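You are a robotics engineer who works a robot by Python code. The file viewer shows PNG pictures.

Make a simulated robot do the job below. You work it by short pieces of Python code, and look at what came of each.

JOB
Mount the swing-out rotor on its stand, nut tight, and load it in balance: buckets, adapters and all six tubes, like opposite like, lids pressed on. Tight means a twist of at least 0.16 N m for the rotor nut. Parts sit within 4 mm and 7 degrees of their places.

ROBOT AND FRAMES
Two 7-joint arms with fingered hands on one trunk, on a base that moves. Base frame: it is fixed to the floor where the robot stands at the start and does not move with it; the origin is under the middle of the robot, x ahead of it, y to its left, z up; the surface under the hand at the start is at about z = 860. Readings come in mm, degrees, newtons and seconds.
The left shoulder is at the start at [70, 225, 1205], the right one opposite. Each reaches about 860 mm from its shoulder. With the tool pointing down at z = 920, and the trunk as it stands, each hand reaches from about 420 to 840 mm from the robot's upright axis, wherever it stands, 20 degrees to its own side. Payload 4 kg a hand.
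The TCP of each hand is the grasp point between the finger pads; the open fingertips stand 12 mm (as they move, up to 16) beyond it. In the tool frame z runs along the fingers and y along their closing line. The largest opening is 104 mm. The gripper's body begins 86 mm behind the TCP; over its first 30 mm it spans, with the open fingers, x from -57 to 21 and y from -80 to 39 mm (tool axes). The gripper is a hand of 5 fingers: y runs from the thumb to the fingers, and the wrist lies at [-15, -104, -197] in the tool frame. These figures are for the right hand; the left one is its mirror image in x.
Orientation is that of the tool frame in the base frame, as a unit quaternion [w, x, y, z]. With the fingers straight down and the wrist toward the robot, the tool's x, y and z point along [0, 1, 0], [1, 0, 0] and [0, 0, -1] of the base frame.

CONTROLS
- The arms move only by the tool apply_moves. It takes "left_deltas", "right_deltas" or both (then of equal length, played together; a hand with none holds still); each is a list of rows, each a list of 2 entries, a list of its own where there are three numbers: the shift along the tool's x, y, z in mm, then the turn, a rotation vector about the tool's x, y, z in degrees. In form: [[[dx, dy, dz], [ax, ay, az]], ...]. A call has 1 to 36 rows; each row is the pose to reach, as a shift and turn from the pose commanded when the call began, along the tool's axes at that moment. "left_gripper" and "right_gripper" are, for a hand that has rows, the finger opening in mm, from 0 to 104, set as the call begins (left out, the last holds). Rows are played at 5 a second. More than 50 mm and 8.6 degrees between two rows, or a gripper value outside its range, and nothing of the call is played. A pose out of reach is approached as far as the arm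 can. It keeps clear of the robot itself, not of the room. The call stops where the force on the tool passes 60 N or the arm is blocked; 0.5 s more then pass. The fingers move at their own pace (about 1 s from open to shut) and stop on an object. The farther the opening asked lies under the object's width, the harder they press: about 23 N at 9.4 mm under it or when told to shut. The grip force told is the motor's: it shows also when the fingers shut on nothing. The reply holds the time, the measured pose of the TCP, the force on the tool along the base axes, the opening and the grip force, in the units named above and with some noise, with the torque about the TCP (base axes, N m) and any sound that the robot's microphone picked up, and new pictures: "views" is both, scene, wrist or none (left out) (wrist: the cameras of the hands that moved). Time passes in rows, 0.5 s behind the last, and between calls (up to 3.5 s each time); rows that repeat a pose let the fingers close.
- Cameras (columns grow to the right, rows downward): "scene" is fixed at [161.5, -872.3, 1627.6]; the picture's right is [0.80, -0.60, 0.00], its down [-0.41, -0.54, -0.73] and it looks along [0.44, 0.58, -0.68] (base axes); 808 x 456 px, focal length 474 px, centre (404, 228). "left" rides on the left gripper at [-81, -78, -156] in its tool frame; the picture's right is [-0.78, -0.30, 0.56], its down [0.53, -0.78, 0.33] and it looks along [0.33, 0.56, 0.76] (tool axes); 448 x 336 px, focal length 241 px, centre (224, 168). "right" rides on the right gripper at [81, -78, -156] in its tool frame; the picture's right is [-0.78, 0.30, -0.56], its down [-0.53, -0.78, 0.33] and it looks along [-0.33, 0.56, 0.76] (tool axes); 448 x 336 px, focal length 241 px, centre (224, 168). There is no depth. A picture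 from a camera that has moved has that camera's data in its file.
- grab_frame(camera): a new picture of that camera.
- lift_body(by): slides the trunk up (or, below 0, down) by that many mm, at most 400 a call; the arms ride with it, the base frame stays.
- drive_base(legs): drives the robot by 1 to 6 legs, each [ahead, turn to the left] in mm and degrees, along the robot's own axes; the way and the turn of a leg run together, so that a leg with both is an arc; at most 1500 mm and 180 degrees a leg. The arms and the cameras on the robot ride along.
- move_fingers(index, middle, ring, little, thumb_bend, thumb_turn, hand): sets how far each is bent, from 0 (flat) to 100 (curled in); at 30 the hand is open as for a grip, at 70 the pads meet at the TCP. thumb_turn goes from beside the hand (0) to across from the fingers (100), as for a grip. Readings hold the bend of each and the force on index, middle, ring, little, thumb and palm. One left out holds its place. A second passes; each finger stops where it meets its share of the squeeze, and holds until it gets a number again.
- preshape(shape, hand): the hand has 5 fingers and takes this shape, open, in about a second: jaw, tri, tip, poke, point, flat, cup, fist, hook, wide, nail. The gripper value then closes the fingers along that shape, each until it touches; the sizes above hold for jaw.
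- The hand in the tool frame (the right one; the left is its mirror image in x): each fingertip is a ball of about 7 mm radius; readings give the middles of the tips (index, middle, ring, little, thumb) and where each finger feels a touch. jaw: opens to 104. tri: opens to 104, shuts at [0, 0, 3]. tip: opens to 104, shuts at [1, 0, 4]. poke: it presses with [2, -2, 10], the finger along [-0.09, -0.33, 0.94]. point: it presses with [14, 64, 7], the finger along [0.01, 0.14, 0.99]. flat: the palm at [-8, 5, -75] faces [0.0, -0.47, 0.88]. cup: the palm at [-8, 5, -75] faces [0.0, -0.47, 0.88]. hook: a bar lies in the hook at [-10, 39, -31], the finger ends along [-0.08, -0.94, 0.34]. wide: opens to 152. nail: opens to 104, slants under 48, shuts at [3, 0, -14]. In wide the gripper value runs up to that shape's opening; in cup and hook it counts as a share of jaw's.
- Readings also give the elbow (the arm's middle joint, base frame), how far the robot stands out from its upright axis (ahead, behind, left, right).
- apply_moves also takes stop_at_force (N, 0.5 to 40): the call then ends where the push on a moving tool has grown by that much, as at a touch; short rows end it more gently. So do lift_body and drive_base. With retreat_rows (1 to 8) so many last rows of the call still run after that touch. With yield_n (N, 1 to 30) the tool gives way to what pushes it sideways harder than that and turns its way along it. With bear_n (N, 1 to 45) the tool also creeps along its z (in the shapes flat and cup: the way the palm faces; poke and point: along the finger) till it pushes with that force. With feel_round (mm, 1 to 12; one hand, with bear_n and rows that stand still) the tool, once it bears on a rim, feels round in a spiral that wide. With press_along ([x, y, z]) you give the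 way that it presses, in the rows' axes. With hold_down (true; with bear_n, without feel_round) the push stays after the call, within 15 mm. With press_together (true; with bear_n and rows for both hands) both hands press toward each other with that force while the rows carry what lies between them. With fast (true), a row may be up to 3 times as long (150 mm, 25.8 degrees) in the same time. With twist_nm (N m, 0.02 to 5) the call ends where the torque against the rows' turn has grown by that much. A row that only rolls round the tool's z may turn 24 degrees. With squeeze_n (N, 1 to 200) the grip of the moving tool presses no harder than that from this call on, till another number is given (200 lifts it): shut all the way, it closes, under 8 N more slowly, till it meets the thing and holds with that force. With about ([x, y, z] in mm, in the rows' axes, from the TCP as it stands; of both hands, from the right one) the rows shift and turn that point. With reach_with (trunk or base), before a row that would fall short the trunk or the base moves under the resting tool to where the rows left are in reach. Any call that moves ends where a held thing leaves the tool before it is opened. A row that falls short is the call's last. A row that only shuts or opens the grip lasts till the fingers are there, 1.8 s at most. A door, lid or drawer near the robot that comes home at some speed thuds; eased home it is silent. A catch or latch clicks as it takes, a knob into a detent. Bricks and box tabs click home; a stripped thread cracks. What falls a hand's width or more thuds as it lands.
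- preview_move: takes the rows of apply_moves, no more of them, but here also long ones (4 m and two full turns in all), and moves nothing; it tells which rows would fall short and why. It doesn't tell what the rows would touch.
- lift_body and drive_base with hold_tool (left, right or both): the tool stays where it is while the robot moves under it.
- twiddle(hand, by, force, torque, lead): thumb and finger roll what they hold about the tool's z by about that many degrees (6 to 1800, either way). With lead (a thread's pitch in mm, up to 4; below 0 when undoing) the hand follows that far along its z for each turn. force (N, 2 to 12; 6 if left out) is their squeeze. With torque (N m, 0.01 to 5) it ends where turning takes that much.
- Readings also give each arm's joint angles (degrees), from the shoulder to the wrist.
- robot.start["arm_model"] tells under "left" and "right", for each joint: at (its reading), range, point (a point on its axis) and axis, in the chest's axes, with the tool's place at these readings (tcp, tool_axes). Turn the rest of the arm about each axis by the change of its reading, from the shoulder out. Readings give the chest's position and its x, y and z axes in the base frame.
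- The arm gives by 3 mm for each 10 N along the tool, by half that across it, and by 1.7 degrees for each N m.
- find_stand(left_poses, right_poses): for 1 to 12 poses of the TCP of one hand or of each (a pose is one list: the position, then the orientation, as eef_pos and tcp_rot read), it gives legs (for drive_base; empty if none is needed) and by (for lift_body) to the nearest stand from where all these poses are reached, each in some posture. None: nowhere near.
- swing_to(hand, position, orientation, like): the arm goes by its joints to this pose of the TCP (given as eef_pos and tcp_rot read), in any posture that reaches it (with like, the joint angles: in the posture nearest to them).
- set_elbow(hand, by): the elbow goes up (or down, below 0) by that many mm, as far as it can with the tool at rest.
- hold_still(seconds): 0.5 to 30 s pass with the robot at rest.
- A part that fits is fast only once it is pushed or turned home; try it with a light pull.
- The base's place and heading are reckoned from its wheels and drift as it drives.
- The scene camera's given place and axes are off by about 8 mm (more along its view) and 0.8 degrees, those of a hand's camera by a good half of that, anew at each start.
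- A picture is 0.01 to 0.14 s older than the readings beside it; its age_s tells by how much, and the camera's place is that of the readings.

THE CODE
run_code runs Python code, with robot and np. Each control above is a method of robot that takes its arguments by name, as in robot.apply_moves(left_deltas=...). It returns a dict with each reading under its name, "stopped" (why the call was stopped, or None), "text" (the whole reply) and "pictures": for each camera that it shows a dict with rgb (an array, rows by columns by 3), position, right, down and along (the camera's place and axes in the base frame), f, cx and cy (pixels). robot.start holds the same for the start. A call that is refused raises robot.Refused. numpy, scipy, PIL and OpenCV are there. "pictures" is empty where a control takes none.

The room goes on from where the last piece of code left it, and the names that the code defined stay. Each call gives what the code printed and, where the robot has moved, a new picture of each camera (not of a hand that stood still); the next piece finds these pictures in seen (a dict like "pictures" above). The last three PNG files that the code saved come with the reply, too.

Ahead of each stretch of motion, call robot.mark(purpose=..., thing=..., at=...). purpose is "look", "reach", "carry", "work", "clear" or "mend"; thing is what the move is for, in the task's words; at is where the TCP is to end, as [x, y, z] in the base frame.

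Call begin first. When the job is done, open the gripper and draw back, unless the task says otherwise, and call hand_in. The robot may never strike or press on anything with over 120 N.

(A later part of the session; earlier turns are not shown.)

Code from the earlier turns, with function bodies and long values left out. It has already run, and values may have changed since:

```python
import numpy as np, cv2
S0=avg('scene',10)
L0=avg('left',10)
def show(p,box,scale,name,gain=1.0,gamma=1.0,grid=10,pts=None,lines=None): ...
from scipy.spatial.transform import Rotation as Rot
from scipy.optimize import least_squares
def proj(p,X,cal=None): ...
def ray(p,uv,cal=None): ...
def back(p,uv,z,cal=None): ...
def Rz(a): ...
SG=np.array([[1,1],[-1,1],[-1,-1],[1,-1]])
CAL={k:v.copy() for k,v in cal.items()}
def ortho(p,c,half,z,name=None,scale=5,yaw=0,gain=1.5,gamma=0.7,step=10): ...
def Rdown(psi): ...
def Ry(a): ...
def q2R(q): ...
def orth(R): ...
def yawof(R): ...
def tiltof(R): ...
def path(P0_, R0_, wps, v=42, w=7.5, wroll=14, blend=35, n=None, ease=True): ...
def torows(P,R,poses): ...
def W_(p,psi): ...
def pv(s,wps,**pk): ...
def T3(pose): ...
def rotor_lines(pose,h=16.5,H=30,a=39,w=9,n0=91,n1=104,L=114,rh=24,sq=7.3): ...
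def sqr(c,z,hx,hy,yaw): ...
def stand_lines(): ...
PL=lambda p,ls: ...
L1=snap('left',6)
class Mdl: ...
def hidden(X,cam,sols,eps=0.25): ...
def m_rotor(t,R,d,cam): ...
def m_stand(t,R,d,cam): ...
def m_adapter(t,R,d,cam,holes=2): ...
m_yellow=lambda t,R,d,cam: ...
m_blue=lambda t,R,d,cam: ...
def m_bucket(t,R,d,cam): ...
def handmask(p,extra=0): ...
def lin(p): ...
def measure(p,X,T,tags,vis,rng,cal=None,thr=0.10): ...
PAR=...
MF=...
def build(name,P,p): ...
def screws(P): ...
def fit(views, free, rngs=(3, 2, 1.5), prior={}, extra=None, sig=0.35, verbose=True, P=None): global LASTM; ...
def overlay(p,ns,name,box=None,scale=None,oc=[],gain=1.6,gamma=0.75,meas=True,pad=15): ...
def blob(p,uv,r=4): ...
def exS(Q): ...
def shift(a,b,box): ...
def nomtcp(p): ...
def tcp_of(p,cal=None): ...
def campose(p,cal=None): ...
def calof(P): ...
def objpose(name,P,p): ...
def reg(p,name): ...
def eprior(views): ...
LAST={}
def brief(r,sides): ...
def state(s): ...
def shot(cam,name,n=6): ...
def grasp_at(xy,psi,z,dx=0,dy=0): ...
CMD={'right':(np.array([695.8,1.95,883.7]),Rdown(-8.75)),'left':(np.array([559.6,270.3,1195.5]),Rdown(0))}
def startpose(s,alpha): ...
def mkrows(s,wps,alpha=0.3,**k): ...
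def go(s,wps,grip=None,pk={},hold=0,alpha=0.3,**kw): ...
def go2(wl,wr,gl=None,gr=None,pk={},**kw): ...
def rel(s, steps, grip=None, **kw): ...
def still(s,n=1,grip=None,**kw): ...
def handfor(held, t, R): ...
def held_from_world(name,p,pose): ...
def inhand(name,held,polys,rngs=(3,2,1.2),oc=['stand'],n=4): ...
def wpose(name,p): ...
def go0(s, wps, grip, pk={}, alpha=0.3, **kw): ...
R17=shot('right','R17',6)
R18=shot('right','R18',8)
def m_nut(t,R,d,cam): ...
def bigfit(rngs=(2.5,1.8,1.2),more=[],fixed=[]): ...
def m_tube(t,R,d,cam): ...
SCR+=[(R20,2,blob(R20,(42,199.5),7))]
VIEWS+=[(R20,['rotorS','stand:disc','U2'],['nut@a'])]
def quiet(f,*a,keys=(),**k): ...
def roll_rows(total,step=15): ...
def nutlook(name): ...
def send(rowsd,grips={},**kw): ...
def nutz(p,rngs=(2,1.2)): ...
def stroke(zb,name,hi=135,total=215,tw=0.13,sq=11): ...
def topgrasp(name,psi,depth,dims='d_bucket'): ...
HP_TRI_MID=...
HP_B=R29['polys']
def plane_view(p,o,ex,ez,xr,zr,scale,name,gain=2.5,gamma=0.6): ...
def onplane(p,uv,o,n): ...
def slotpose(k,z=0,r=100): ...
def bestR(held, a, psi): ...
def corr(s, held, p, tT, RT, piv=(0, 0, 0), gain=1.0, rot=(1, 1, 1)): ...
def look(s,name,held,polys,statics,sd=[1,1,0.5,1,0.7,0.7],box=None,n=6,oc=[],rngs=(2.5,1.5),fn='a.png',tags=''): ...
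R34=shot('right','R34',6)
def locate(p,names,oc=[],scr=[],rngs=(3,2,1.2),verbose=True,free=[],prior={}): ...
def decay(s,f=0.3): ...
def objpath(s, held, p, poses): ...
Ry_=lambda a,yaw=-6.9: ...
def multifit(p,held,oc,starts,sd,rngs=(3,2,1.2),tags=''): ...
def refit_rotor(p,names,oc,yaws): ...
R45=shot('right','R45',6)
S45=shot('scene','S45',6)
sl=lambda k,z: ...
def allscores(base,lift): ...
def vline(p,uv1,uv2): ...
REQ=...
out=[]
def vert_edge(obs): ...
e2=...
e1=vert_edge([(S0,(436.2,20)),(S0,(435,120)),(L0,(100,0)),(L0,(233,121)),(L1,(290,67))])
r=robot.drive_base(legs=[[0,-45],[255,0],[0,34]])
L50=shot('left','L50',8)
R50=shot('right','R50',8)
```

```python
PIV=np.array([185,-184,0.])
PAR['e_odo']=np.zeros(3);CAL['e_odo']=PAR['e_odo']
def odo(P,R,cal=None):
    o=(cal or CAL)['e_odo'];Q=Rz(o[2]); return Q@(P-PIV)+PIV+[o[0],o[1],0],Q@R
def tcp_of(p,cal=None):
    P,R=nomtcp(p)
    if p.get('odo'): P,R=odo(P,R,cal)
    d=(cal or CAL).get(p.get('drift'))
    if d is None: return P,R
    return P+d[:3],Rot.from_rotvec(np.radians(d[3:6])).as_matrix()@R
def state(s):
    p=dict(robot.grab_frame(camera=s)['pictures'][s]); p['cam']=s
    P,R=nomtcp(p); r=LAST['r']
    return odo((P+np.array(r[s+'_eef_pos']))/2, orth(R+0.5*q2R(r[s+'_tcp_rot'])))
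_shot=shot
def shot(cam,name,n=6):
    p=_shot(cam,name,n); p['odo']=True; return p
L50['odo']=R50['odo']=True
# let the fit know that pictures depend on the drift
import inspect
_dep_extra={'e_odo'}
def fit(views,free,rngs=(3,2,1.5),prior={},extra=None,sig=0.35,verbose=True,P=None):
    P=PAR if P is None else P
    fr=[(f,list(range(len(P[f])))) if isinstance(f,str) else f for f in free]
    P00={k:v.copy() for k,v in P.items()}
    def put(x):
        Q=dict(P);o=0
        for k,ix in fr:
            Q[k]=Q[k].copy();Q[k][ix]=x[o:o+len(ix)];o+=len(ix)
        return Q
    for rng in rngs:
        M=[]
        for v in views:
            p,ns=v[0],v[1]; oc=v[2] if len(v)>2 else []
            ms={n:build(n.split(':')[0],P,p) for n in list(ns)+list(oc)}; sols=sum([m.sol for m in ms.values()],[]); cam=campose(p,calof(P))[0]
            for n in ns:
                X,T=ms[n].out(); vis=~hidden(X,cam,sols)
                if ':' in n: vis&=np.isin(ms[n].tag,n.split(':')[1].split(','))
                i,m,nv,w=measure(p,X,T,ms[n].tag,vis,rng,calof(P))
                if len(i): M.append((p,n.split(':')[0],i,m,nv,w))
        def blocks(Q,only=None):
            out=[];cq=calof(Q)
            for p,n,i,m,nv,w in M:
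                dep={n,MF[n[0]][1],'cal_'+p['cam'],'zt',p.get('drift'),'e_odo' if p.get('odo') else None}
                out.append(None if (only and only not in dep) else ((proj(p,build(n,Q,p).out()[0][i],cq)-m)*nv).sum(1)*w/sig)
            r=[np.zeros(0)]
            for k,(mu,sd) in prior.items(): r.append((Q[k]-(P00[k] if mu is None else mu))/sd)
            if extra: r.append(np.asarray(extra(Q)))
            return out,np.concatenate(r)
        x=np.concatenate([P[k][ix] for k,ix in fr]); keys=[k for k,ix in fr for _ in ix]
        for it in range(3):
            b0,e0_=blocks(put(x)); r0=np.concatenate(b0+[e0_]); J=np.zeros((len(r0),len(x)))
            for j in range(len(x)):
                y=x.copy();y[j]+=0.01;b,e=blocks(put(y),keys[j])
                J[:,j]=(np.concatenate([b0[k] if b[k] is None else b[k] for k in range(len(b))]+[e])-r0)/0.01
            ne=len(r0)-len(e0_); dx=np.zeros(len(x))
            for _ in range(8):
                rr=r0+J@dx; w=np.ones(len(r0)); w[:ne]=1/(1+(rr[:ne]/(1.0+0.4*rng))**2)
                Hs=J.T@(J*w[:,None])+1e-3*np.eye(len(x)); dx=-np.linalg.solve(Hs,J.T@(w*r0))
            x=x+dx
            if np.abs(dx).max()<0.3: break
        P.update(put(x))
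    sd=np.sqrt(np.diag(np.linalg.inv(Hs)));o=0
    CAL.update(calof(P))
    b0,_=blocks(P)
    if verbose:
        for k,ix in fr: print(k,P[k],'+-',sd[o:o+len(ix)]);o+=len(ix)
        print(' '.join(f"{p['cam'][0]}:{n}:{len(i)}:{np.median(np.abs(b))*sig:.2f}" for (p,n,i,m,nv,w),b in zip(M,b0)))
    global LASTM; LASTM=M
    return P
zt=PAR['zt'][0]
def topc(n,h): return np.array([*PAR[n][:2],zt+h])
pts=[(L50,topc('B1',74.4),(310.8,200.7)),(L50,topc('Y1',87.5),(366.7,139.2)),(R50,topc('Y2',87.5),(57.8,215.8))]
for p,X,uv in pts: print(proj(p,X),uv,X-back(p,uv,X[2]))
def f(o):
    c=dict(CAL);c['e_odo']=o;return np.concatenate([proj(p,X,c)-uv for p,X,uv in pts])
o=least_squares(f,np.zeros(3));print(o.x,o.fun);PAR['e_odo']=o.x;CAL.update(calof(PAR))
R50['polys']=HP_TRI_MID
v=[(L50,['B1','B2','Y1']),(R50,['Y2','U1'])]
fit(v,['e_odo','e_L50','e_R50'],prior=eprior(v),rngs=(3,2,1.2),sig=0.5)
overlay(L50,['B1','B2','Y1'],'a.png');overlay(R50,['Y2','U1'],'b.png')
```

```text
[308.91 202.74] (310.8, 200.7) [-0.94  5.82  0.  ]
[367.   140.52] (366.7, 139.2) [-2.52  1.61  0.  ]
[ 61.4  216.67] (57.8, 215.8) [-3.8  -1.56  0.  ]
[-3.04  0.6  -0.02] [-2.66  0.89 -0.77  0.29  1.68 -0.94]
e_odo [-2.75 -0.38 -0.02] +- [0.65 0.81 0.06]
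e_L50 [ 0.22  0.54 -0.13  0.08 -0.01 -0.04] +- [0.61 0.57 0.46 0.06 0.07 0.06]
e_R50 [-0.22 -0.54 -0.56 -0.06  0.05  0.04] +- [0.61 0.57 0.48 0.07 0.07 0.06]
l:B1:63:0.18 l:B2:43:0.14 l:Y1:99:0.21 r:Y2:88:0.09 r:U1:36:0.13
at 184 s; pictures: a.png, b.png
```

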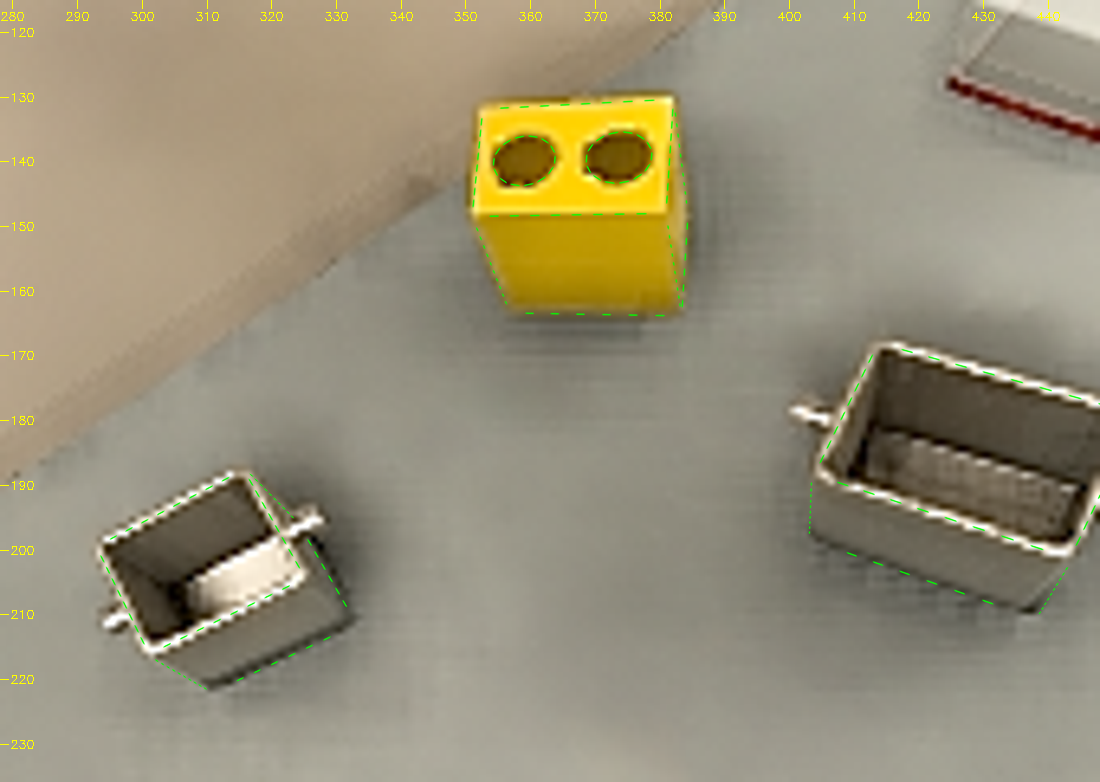

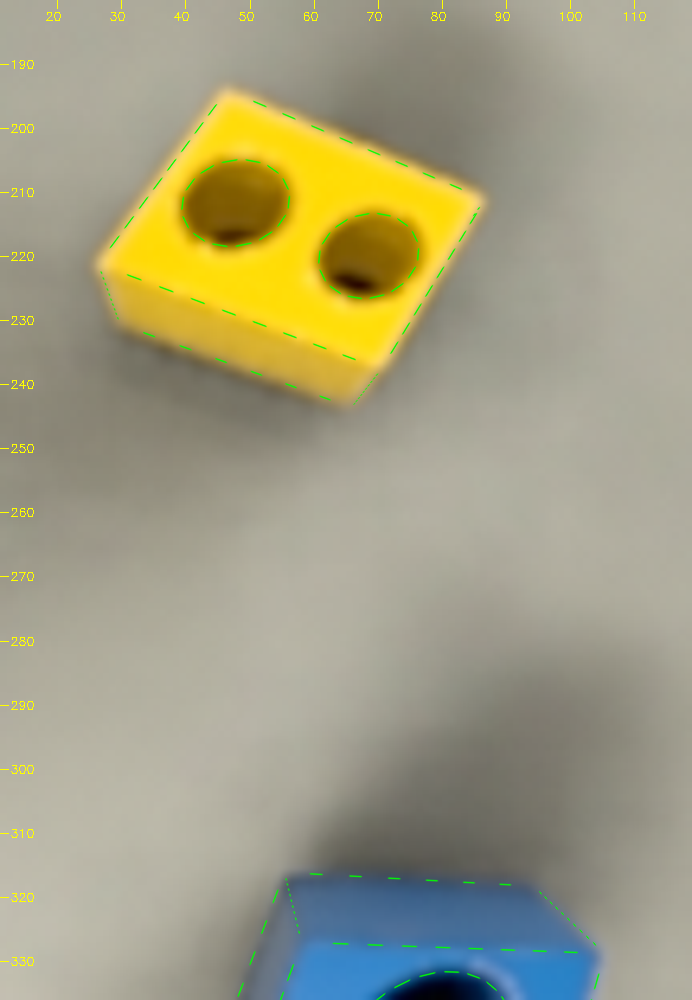

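```python
mir=lambda polys:[[(448-x,y) for x,y in q] for q in polys]
def HPs(s,polys): return polys if s=='right' else mir(polys)
def reach_ok(s,wps,**pk):
    pr=robot.preview_move(**{s+'_deltas':mkrows(s,wps,**pk)[:36]})['text']; ok=pr.startswith('every')
    if not ok: print(pr.split('\n')[0])
    return ok
psi=PAR['B1'][2]-90; g=topgrasp('B1',psi,7); print(g,psi)
robot.mark(purpose='reach',thing='bucket',at=[float(v) for v in g])
r=robot.preshape(shape='tri',hand='left'); brief(r,['left']); print(r['left_fingertips'])
CMD['left']=state('left');CMD['right']=state('right')
wps=[(g+[-12,5,130],psi),(g+[0,0,35],psi)]
if reach_ok('left',wps+[(g,psi)]):
    r=go('left',wps,grip=64,pk=dict(v=40,blend=50))
    L51=shot('left','L51',8); L51['polys']=mir(HP_TRI_MID)
    locate(L51,['B1','Y1','B2'])
    overlay(L51,['B1','Y1','B2'],'a.png',box=(0,0,448,336),scale=3)
```

```text
[877.11 -44.69 929.62] -11.893901405485906
t=184.7 left pos=[784.5, -16.2, 1295.4] yaw=-9.8 tilt=0.0 F=[-0.1, -0.6, 0.5] M=[-0.01, 0.05, -0.01] w=102.2 gf=0.0 ff=[0.0, 0.1, 0.0, 0.0, 0.0, 0.1] elbow=[532.1, 250.9, 1356.3] stopped=None
[[-9.2, 57.8, 3.1], [8.8, 58.4, 3.8], [25.3, -7.6, -52.8], [37.0, -8.8, -57.2], [0.3, -59.5, 2.2]]
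t=187.9 left pos=[877.5, -42.3, 964.1] yaw=-11.9 tilt=0.1 F=[0.2, 0.6, 0.3] M=[0.01, -0.01, -0.01] w=63.7 gf=0.1 ff=[0.1, 0.0, 0.0, 0.1, 0.0, 0.1] elbow=[555.1, 206.2, 1224.3] stopped=None
   measured-commanded [-2.16  2.09 -0.64] [-0.09 -0.03 -0.01]
e_L51 [ 1.51 -0.76  0.8   0.08 -0.03 -0.23] +- [0.14 0.12 0.19 0.07 0.08 0.05]
l:B1:51:0.10 l:Y1:86:0.27
at 188 s; pictures: scene, left, a.png
```

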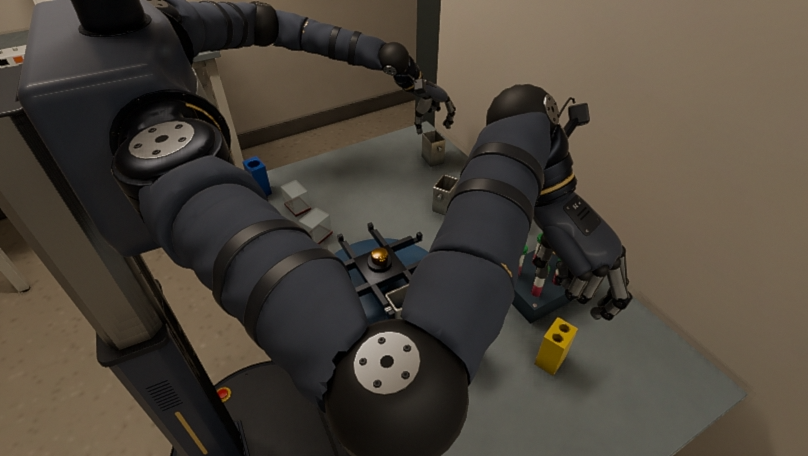

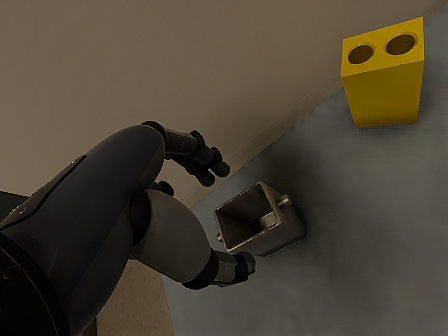

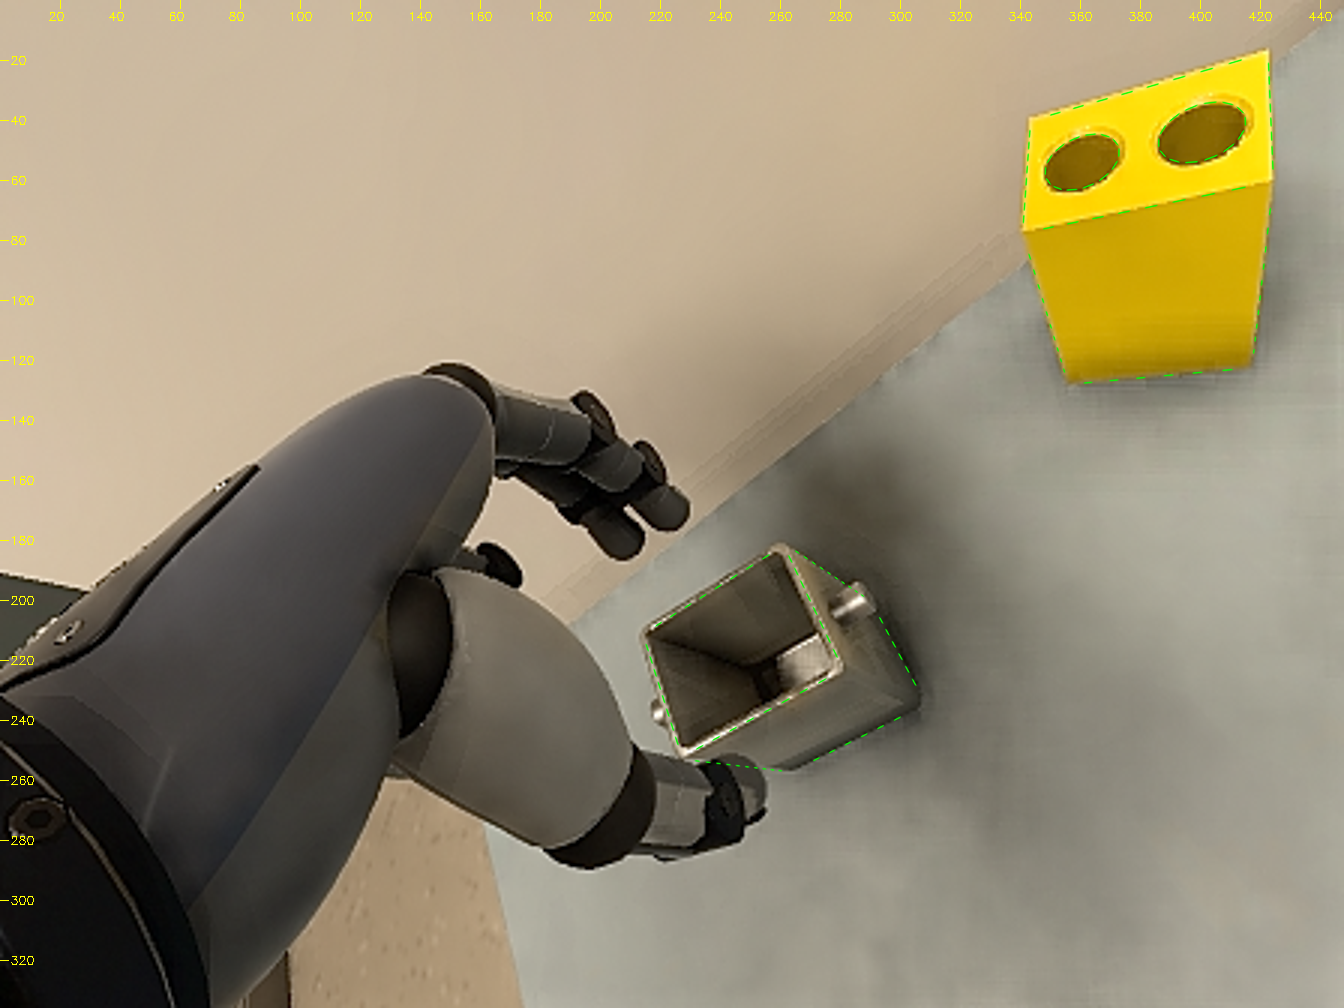

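```python
def down_to(s,p,g,psi,**kw):
    # go to grasp pose g, using the hand pose seen in picture p
    Pm,Rm=tcp_of(p);P,R=CMD[s]; e=Pm-P
    return go(s,[(g-0.7*e,orth(Rdown(psi)))],pk=dict(v=16),alpha=0,**kw)
def close(s,name,obj,held,polys,sq=200,sd=[2,2,0.5,2,0.7,0.7],box=(110,130,340,310),tags=''):
    r=still(s,2,grip=0,squeeze_n=sq); print(r.get(s+'_touch'),r[s+'_fingertips'])
    p=shot(s,name,6); p['polys']=HPs(s,polys)
    h=held_from_world(held,p,PAR[obj])
    if h[3]<-45 or h[3]>135: 
        t,R=T3(h); h[3:]=Rot.from_matrix(R@Rz(180)).as_euler('ZXY',degrees=True)
    print(h); p['h0']=h.copy()
    fit([(p,[held+tags])],[held],prior={held:(None,np.array(sd,float))},rngs=(3,2,1.2))
    if box: overlay(p,[held],'a.png',box=box,scale=4.5)
    return p
g=topgrasp('B1',psi,10)
r=down_to('left',L51,g,psi)
L52=close('left','L52','B1','B@a',HP_B)
tN,aN=slotpose('N',953); RN=bestR('B@a',aN,-7); Pg,Rg=handfor('B@a',tN,RN); print(tN,Pg,yawof(Rg),tiltof(Rg))
P,R=CMD['left']
wps=[(P+[-5,0,105],R),(Pg+[40,45,35],Rg),(Pg,Rg)]
if reach_ok('left',wps+[(Pg-[0,0,80],Rg)]) and abs(PAR['B@a'][2]+64.5)<4:
    robot.mark(purpose='carry',thing='bucket',at=[float(Pg[0]),float(Pg[1]),941.0])
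    r=go('left',wps,pk=dict(v=34,blend=45)); print(r['left_fingertips'])
    L53=shot('left','L53',8); L53['polys']=mir(HP_B)
    refit_rotor(L53,['rotorS','stand:disc','BS','BE'],['B@a','nutS'],(-6,-7,-8))
    fit([(L53,['B@a'],['rotorS'])],['B@a'],prior={'B@a':(None,np.array([1.5,1.5,0.6,2,1,1]))},rngs=(3,2,1.2))
    print(wpose('B@a',L53),slotpose('N'))
    overlay(L53,['B@a','rotorS','stand','BS','BE'],'b.png',box=(100,60,448,336),scale=3.8)
```

```text
t=189.2 left pos=[879.1, -42.2, 925.0] yaw=-11.9 tilt=0.1 F=[-0.7, -0.5, 1.5] M=[0.0, 0.01, 0.01] w=63.7 gf=0.1 ff=[0.0, 0.1, 0.0, 0.0, 0.0, 0.0] elbow=[558.0, 191.7, 1210.5] stopped=None
   measured-commanded [-1.08  2.59 -1.27] [-0.09 -0.01  0.01]
t=190.9 left pos=[878.9, -41.9, 924.9] yaw=-11.9 tilt=0.1 F=[-0.2, -0.6, 0.4] M=[0.03, 0.0, 0.02] w=36.5 gf=23.0 ff=[10.5, 10.0, 0.1, 0.1, 20.8, 0.0] elbow=[557.6, 192.8, 1213.6] stopped=None
   measured-commanded [-1.26  2.9  -1.4 ] [-0.09 -0.02  0.01]
[[-8.0, 20.6, 3.9], [9.0, 21.0, 4.0], None, None, [-0.2, -22.7, 3.4]] [[-7.9, 24.8, 3.2], [9.6, 24.9, 4.3], [25.3, -6.8, -58.8], [35.6, -8.4, -65.2], [0.4, -28.6, 3.1]]
[  1.14  -1.67 -62.94  89.99   0.04  -0.08]
B@a [  1.71  -1.09 -62.9   89.48  -1.07  -0.37] +- [0.2  0.18 0.49 0.4  0.23 0.14]
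l:B@a:27:0.12
[ 597.84 -353.63  953.  ] [ 597.47 -352.09 1015.91] -6.616067343680115 1.1290078458220894
t=194.8 left pos=[601.5, -351.4, 1017.1] yaw=-6.8 tilt=1.1 F=[0.0, -0.2, -0.4] M=[0.0, -0.02, 0.04] w=35.3 gf=23.6 ff=[10.9, 10.4, 0.1, 0.0, 21.3, 0.0] elbow=[608.9, -33.1, 1235.0] stopped=None
   measured-commanded [0.33 0.84 1.22] [-0.02 -0.03 -0.1 ]
[[-9.3, 25.4, 3.5], [8.2, 25.1, 4.0], [25.3, -3.4, -66.2], [37.1, -5.0, -71.3], [0.4, -28.6, 3.1]]
rotor (np.float64(92.2771221093343), array([ 498.61, -341.21,  923.01,   -6.79,    0.4 ,   -0.34]), array([1.06, 0.69, 0.37, 0.16, 0.07, 0.19]))
B@a [  0.99  -1.49 -62.9   89.3   -2.35  -0.38] +- [0.21 0.2  0.57 0.36 0.18 0.14]
l:B@a:27:0.09
(array([ 598.79, -353.12,  954.91]), array([82.78, -1.21, -0.17])) (array([ 597.91, -353.04,    0.  ]), np.float64(-6.792393191225557))
at 195 s; pictures: scene, left, a.png, b.png
```

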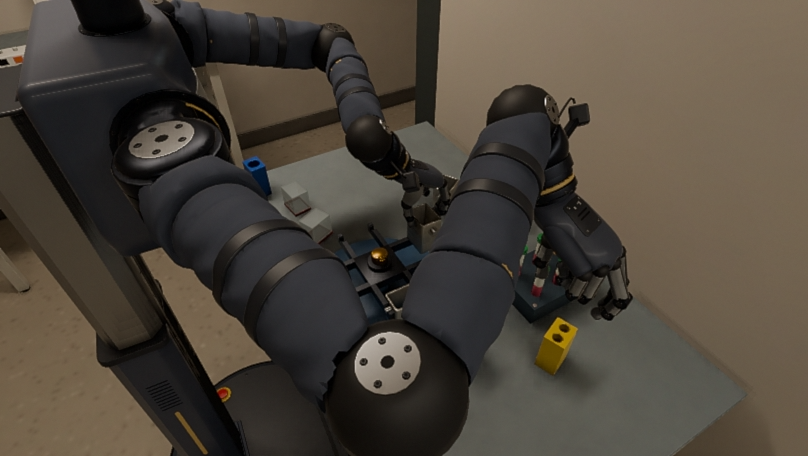

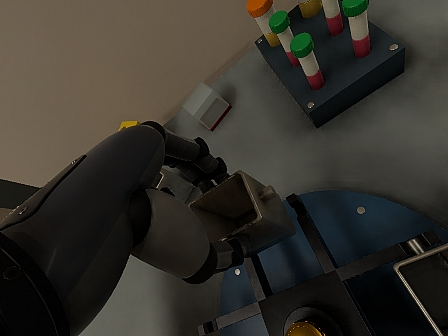

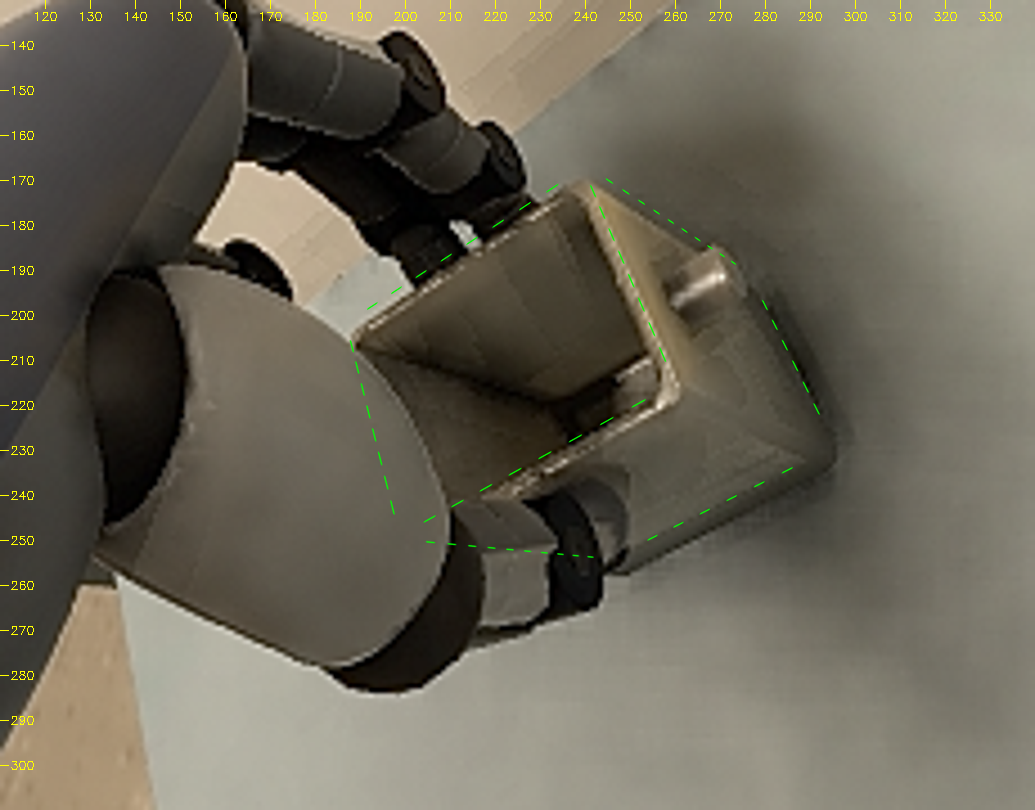

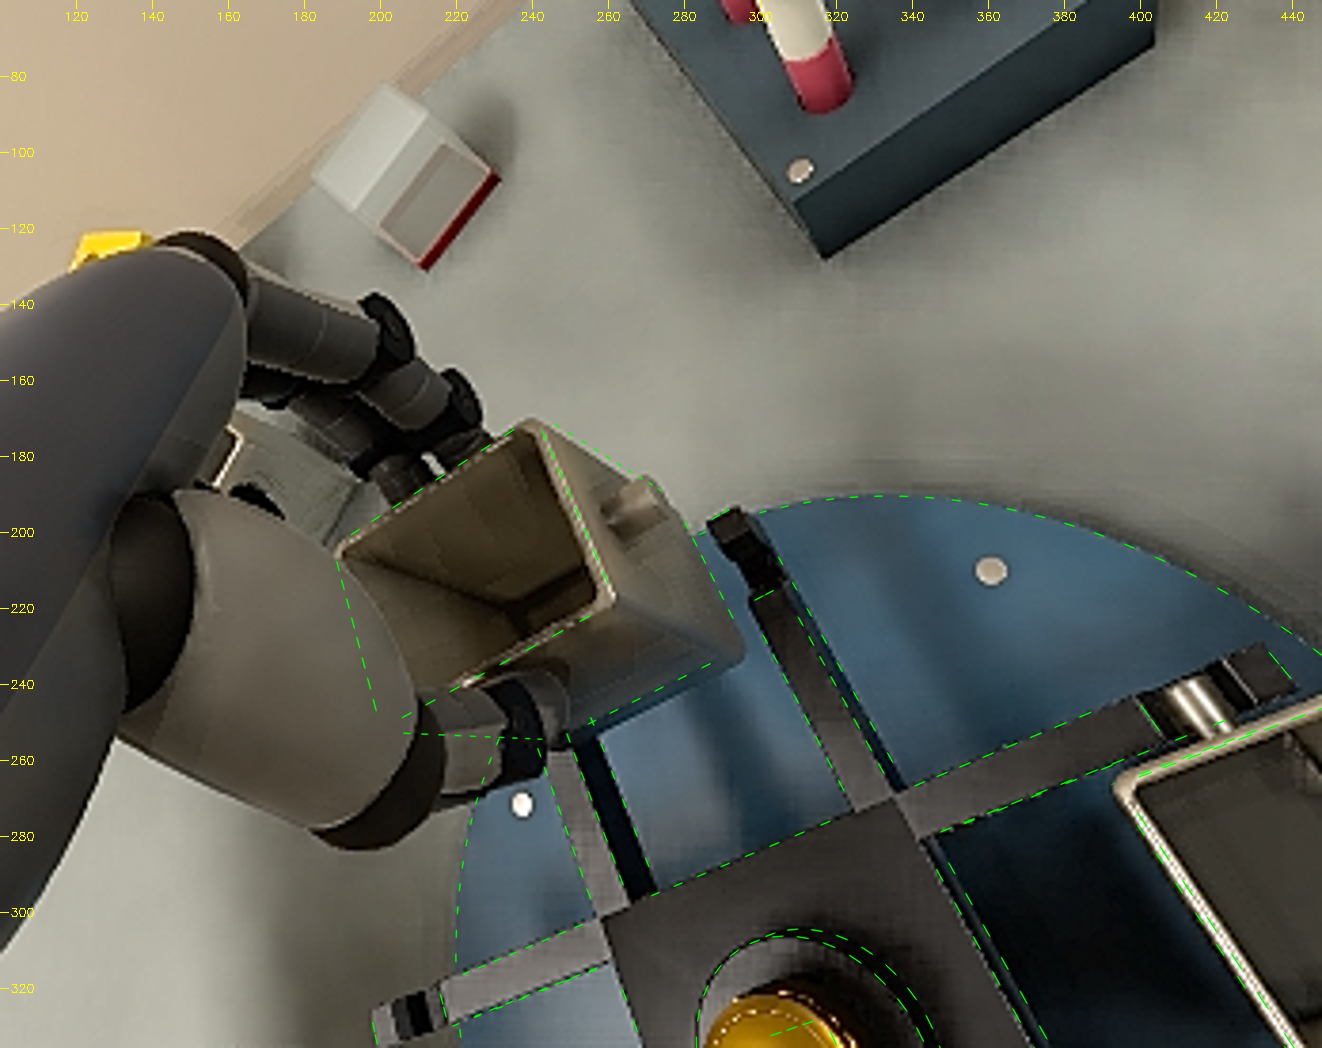

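```python
def m_bucket(t,R,d,cam):
    lx,ly,h,wt,zp,lp,rp,sb=d; m=Mdl(t,R)
    if not SHARP[0]: m.rect(lx/2-1,ly/2-1,h,8,'ridge')
    else: m.rect(lx/2-wt,ly/2-wt,h-0.2,8,'in',0.15)
    m.rect(lx/2-sb,ly/2-sb,0,6,'bot',0.2)
    v=R.T@(cam-t); ang=[np.arctan2(np.cross(-v[:2],np.array([x*lx/2,y*ly/2])-v[:2]),-v[:2]@(np.array([x*lx/2,y*ly/2])-v[:2])) for x,y in SG]
    for i in (np.argmin(ang),np.argmax(ang)):
        x,y=SG[i]; m.seg((x*(lx/2-sb),y*(ly/2-sb),0),(x*(lx/2-sb),y*(ly/2-sb),h),10,'v')
    if SHARP[0]:
        # outer rim edges that lie on the outline
        for a,b,n in (((1,1),(-1,1),(0,1)),((-1,1),(-1,-1),(-1,0)),((-1,-1),(1,-1),(0,-1)),((1,-1),(1,1),(1,0))):
            far=(v[0]*n[0]-lx/2*abs(n[0])+v[1]*n[1]-ly/2*abs(n[1]))<0
            m.seg((a[0]*(lx/2-0.2),a[1]*(ly/2-0.2),h-0.2),(b[0]*(lx/2-0.2),b[1]*(ly/2-0.2),h-0.2),8,'out' if far else 'skip',0.15)
    m.box([-lx/2+sb,-ly/2+sb,0],[lx/2-sb,ly/2-sb,h])
    return m
SHARP=[False]
MF['B']=(m_bucket,'d_bucket')
def build(name,P,p):
    f,dk=MF[name[0]]; t,R=objpose(name,P,p); cam=campose(p,calof(P))[0]
    SHARP[0]=(p['cam']=='left' and np.linalg.norm(cam-t)<330)
    return f(t,R,P[dk],cam)
_measure=measure
def measure(p,X,T,tags,vis,rng,cal=None,thr=0.10):
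    return _measure(p,X,T,tags,vis&(np.array(tags)!='skip'),rng,cal,thr)
PAR['d_bucket'][3]=2.2
PAR['rotorS_old2']=PAR['rotorS'].copy()
VIEWS=[(v[0],['rotorS_old' if n=='rotorS' else n for n in v[1]],*v[2:]) for v in VIEWS]
VIEWS=[(v[0],v[1],[o for o in v[2] if '@' not in o or o[0]!='B']) if len(v)>2 else v for v in VIEWS]
L53['polys']=mir(HP_B)+[[(185,205),(238,165),(285,195),(300,235),(255,260),(200,255)]]
PAR['rotorS3']=PAR['rotorS'].copy()
SCR+=[(L53,1,blob(L53,(360.7,210.2),6)),(L53,0,blob(L53,(237.3,271.7),5))]
VIEWS+=[(L50,['B1','B2','Y1']),(R50,['Y2','U1']),(L51,['B1','Y1']),(L53,['stand:disc','rotorS3','G1','G2','G3','G4','O1'],['nutS','BE']),(R45,['stand:disc','U1','Y2'],['rotorS_old2','BE'])]
quiet(bigfit,rngs=(2,1.2),more=['e_odo',('d_bucket',[3])],keys=('cal','zt','stand','rotorS','e_L','e_odo','e_R50','B','Y','U','d_'))
overlay(L51,['B1'],'b.png')
L53['polys']=mir(HP_B); PAR['rotorS']=PAR['rotorS3'].copy()
multifit(L53,'B@a',['rotorS'],[[x,y,-63,90,0,0] for x in (-2.5,-1) for y in (-2.5,-1)],[1.5,1.5,0.7,2,1,1])
print(wpose('B@a',L53),slotpose('N'))
overlay(L53,['B@a','rotorS'],'a.png',box=(175,150,335,285),scale=7,gain=2.2)
```

```text
cal_scene [ 1.47 -3.59  0.32 -0.4  -0.29 -0.24] +- [0.92 1.51 1.56 0.03 0.06 0.05]
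cal_left [-1.22 -1.05 -2.74 -0.05  0.04  0.05] +- [1.27 0.98 1.58 0.07 0.07 0.07]
cal_right [-2.06  3.27  4.89  0.25  0.07  0.04] +- [1.12 0.73 1.49 0.05 0.04 0.06]
zt [861.97] +- [1.95]
d_rotor [ 19.73  31.73  39.88   9.83  91.63 115.89  23.69   7.35  19.77] +- [0.1  0.14 0.05 0.04 0.12 0.14 0.04 0.07 0.2 ]
d_stand [139.43  14.07  15.74  60.31 105.17   3.75] +- [0.16 0.2  0.11 0.41 0.49 0.2 ]
d_adapter [51.4  37.28 87.39  8.75 25.27 15.35] +- [0.1  0.1  0.16 0.05 0.14 0.11]
d_bucket [57.1  43.19 74.46  1.83 60.   39.    3.    0.54] +- [0.13 0.13 0.14 0.06]
d_green [11.2  11.22  8.22 68.  ] +- [0.03 0.08 0.03]
d_orange [16.98 11.53 14.28 64.  ] +- [0.1  0.18 0.1 ]
d_nut [16.39 17.34  1.  ] +- [0.12 0.48]
B1 [877.22 -44.65  78.14] +- [0.65 0.63 0.24]
B2 [ 773.49 -218.93   25.09] +- [0.49 0.5  0.28]
B3 [ 723.82 -370.34   29.92] +- [0.44 0.44 0.32]
B4 [ 471.76 -653.83    1.36] +- [0.51 0.48 0.55]
U1 [ 534.06 -561.27  203.35] +- [0.41 0.4  0.22]
U2 [435.35 108.33  90.87] +- [0.65 0.78 0.36]
Y1 [ 899.08 -211.57   43.71] +- [0.58 0.6  0.2 ]
Y2 [ 652.62 -659.17   13.66] +- [0.52 0.5  0.24]
rotorS3 [ 499.07 -341.42  921.66   -7.08    0.13   -1.17] +- [0.37 0.38 2.   0.09 0.22 0.3 ]
rotorS_old [ 498.75 -341.22  922.8    -6.93    0.09    0.01] +- [0.33 0.33 1.95 0.07 0.1  0.09]
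stand [ 498.7  -341.2    -6.45] +- [0.33 0.33 0.07]
e_L0 [ 0.24 -0.37  0.44 -0.08 -0.06  0.06] +- [0.52 0.51 0.46 0.06 0.06 0.05]
e_L1 [-0.41  0.03 -0.2  -0.    0.05 -0.04] +- [0.53 0.52 0.57 0.06 0.07 0.06]
e_L50 [-0.31  0.51 -0.12  0.06  0.03  0.01] +- [0.54 0.52 0.53 0.06 0.07 0.06]
e_R50 [-0.2  -0.3  -0.55 -0.06  0.06  0.04] +- [0.58 0.56 0.53 0.07 0.07 0.07]
e_L51 [ 0.32 -0.59  0.37  0.01 -0.02 -0.02] +- [0.49 0.47 0.42 0.07 0.07 0.06]
e_L53 [ 0.19  0.37 -0.37  0.01  0.01  0.  ] +- [0.49 0.49 0.42 0.06 0.07 0.06]
e_odo [-2.1  -0.23 -0.05] +- [0.68 0.84 0.06]
d_bucket [57.1  43.19 74.46  1.83 60.   39.    3.    0.54] +- [0.11]
B@a (np.float64(29.909102184995803), array([ -2.31,  -1.42, -62.76,  90.02,   0.01,   0.27]), 35)
(array([ 595.25, -353.25,  954.37]), array([83.27,  1.07,  0.61])) (array([ 598.3 , -353.74,    0.  ]), np.float64(-7.075959859777414))
at 195 s; pictures: b.png, a.png
```

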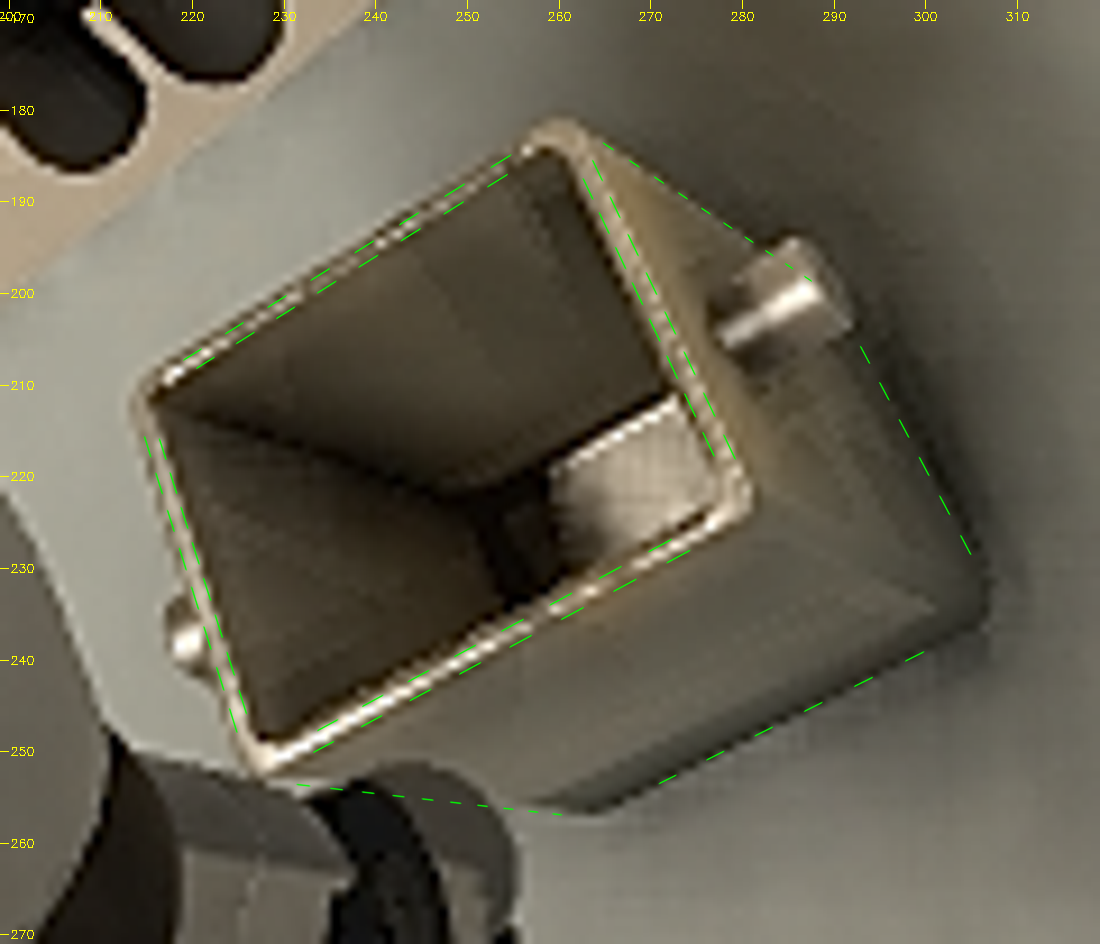

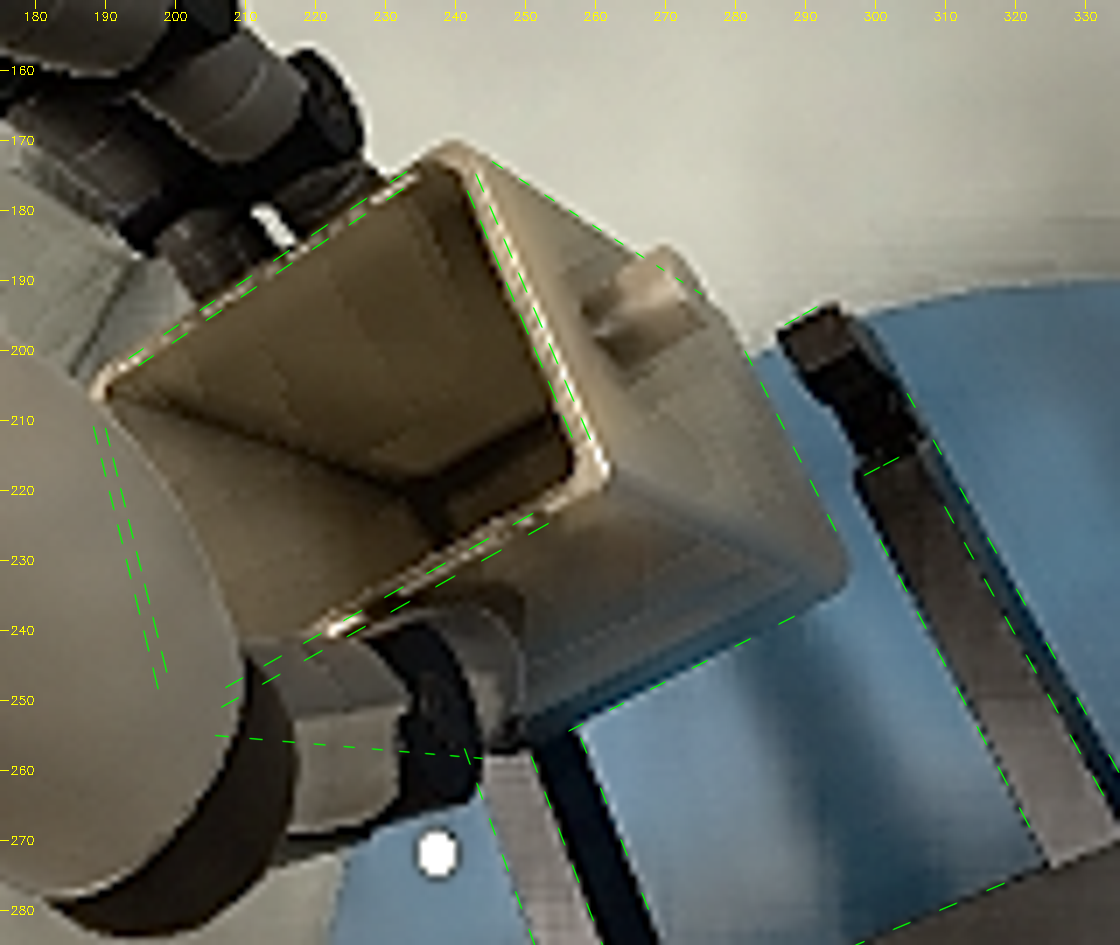

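```python
PAR['rotorS']=np.array([498.8,-341.3,922.9,-7.05,0,0.])
locate(L53,['rotorS','stand:disc','G1','G3'],['B@a','nutS','BE'])
print(wpose('B@a',L53),slotpose('N'))
ZA=942.6
def fork_poses(k,psi,sg,th=5):
    t,a=slotpose(k); R=bestR('B@a',a,psi)
    f=lambda off,z,tl:(t+R@[sg*off,0,0]+[0,0,z],R@Ry(sg*tl))
    return [f(-1.3,ZA+5,th),f(-1.3,ZA-0.3,th)],[f(1.6,ZA-0.3,th),f(1.0,ZA-8,th-1),f(0.6,ZA-22,0),f(0.6,872.5,0)]
A,B=fork_poses('N',-7,+1)
r=go('left',objpath('left','B@a',L53,A),pk=dict(v=4,w=2,blend=1),alpha=0,stop_at_force=4)
L54=look('left','L54','B@a',mir(HP_B),['rotorS','stand:disc','G1','G3'],box=(175,150,335,285),sd=[1,1,0.5,1.5,1,1],oc=['nutS','BE']); print(PAR['rotorS'],A[-1][0])
```

```text
e_L53 [ 0.23  0.45 -0.22  0.03  0.02 -0.04] +- [0.11 0.11 0.17 0.06 0.08 0.02]
rotorS [ 498.8  -341.3   922.9    -7.02    0.      0.  ] +- [0.05]
l:rotorS:139:0.24 l:stand:28:0.18 l:G1:71:0.09 l:G3:51:0.09
(array([ 595.29, -353.14,  954.52]), array([83.23,  1.09,  0.59])) (array([ 598.05, -353.52,    0.  ]), np.float64(-7.019778023204617))
t=196.5 left pos=[601.1, -345.5, 1002.7] yaw=-6.8 tilt=4.6 F=[0.4, 0.3, -1.9] M=[0.05, 0.0, 0.0] w=35.3 gf=23.3 ff=[10.7, 10.5, 0.0, 0.0, 21.3, 0.0] elbow=[605.2, -9.6, 1225.5] stopped=None
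   measured-commanded [-0.43  2.97 -0.94] [ 0.09 -0.05  0.06]
B@a [ -2.31  -1.76 -62.79  89.89   0.01   0.55] +- [0.18 0.16 0.43 0.34 0.16 0.13]
l:B@a:35:0.14
   e [ 0.27 -0.71 -0.24  0.02  0.01 -0.06] world [ 596.64 -353.99  940.12] [83.03 -0.04  5.19]
[ 498.8  -341.3   922.9    -7.22    0.      0.  ] [ 597.89 -354.81  942.3 ]
at 197 s; pictures: scene, left, a.png
```

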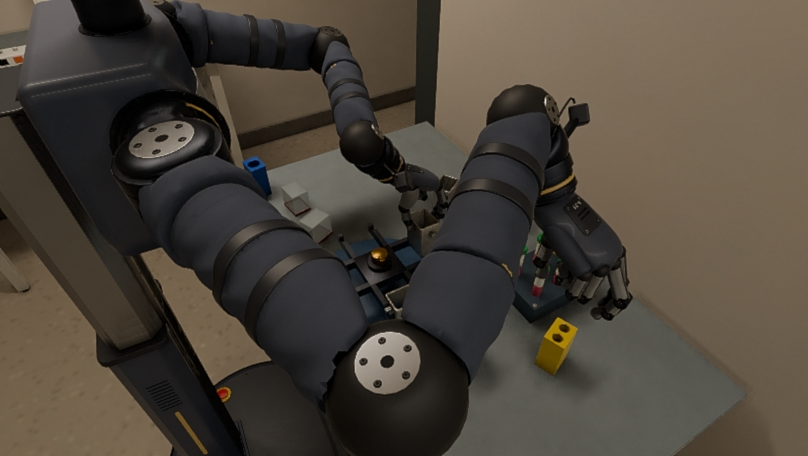

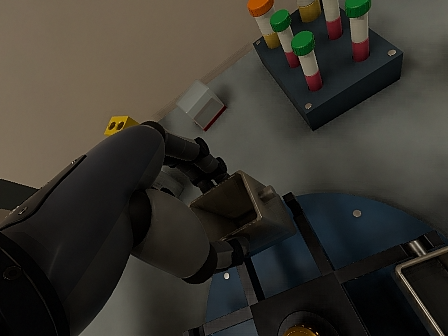

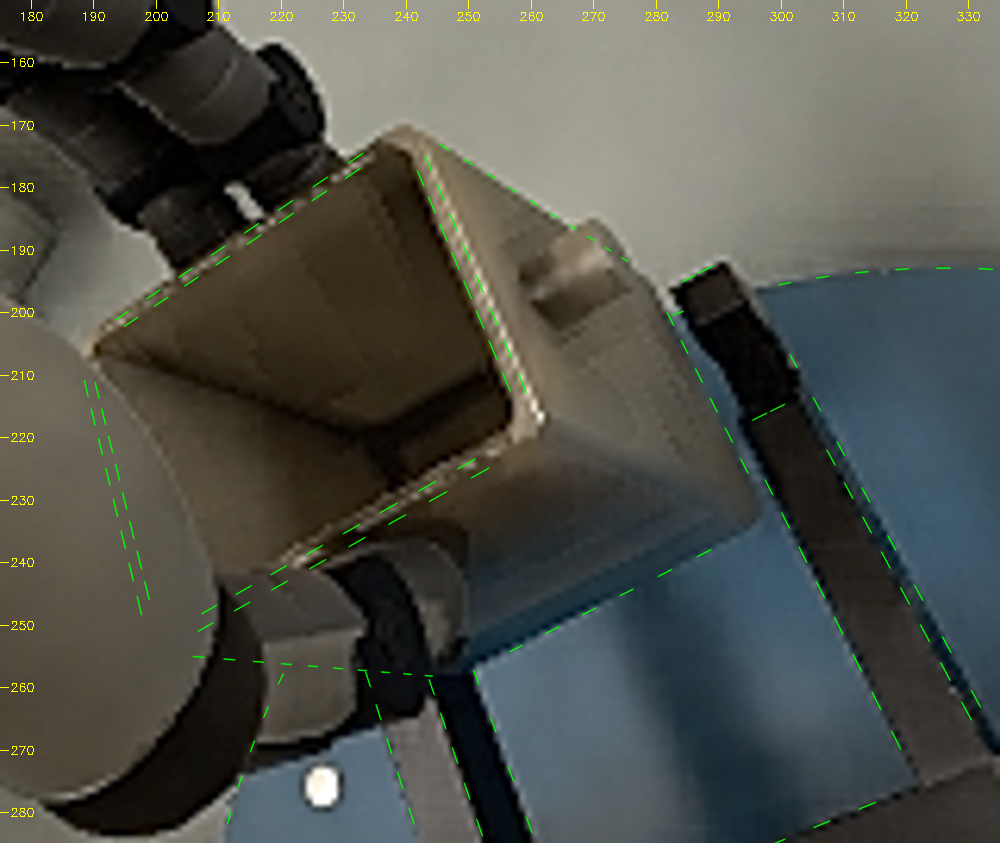

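```python
A,B=fork_poses('N',-7,+1); B[0][0][2]=940.8
r=go('left',objpath('left','B@a',L54,B),pk=dict(v=4.5,w=1.5,blend=0.6),alpha=0,stop_at_force=5)
L55=look('left','L55','B@a',mir(HP_B),['rotorS','stand:disc','G1','G3'],box=(150,120,400,320),sd=[1,1,0.5,1.5,1,1],oc=['nutS','BE'],rngs=(4,2.5,1.5)); print(PAR['rotorS'],slotpose('N'))
```

```text
t=200.7 left pos=[601.3, -352.7, 941.2] yaw=-7.2 tilt=0.4 F=[0.3, 0.2, 2.0] M=[0.0, 0.01, -0.01] w=34.4 gf=23.0 ff=[11.2, 10.7, 0.0, 0.1, 22.6, 0.0] elbow=[595.3, -35.3, 1202.0] stopped=stopped in row 18 (left hand): the force on the tool changed by as much as was asked; the commanded pose now lies on the row's line, as far along as the tool got
   > stopped in row 18 (left hand): the force on the tool changed by as much as was asked; the commanded pose now lies on the row's line, as far along as the tool got
B@a [ -2.48  -2.   -62.69  89.28   0.02   0.48] +- [0.2  0.58 0.43 0.38 0.18 0.41]
l:B@a:21:0.08
   e [-0.03  0.53 -0.09 -0.04 -0.01 -0.05] world [ 597.27 -354.14  878.88] [82.   -0.06  0.13]
[ 498.8  -341.3   922.9    -7.65    0.      0.  ] (array([ 597.91, -354.62,    0.  ]), np.float64(-7.653181986021298))
at 201 s; pictures: scene, left, a.png
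```

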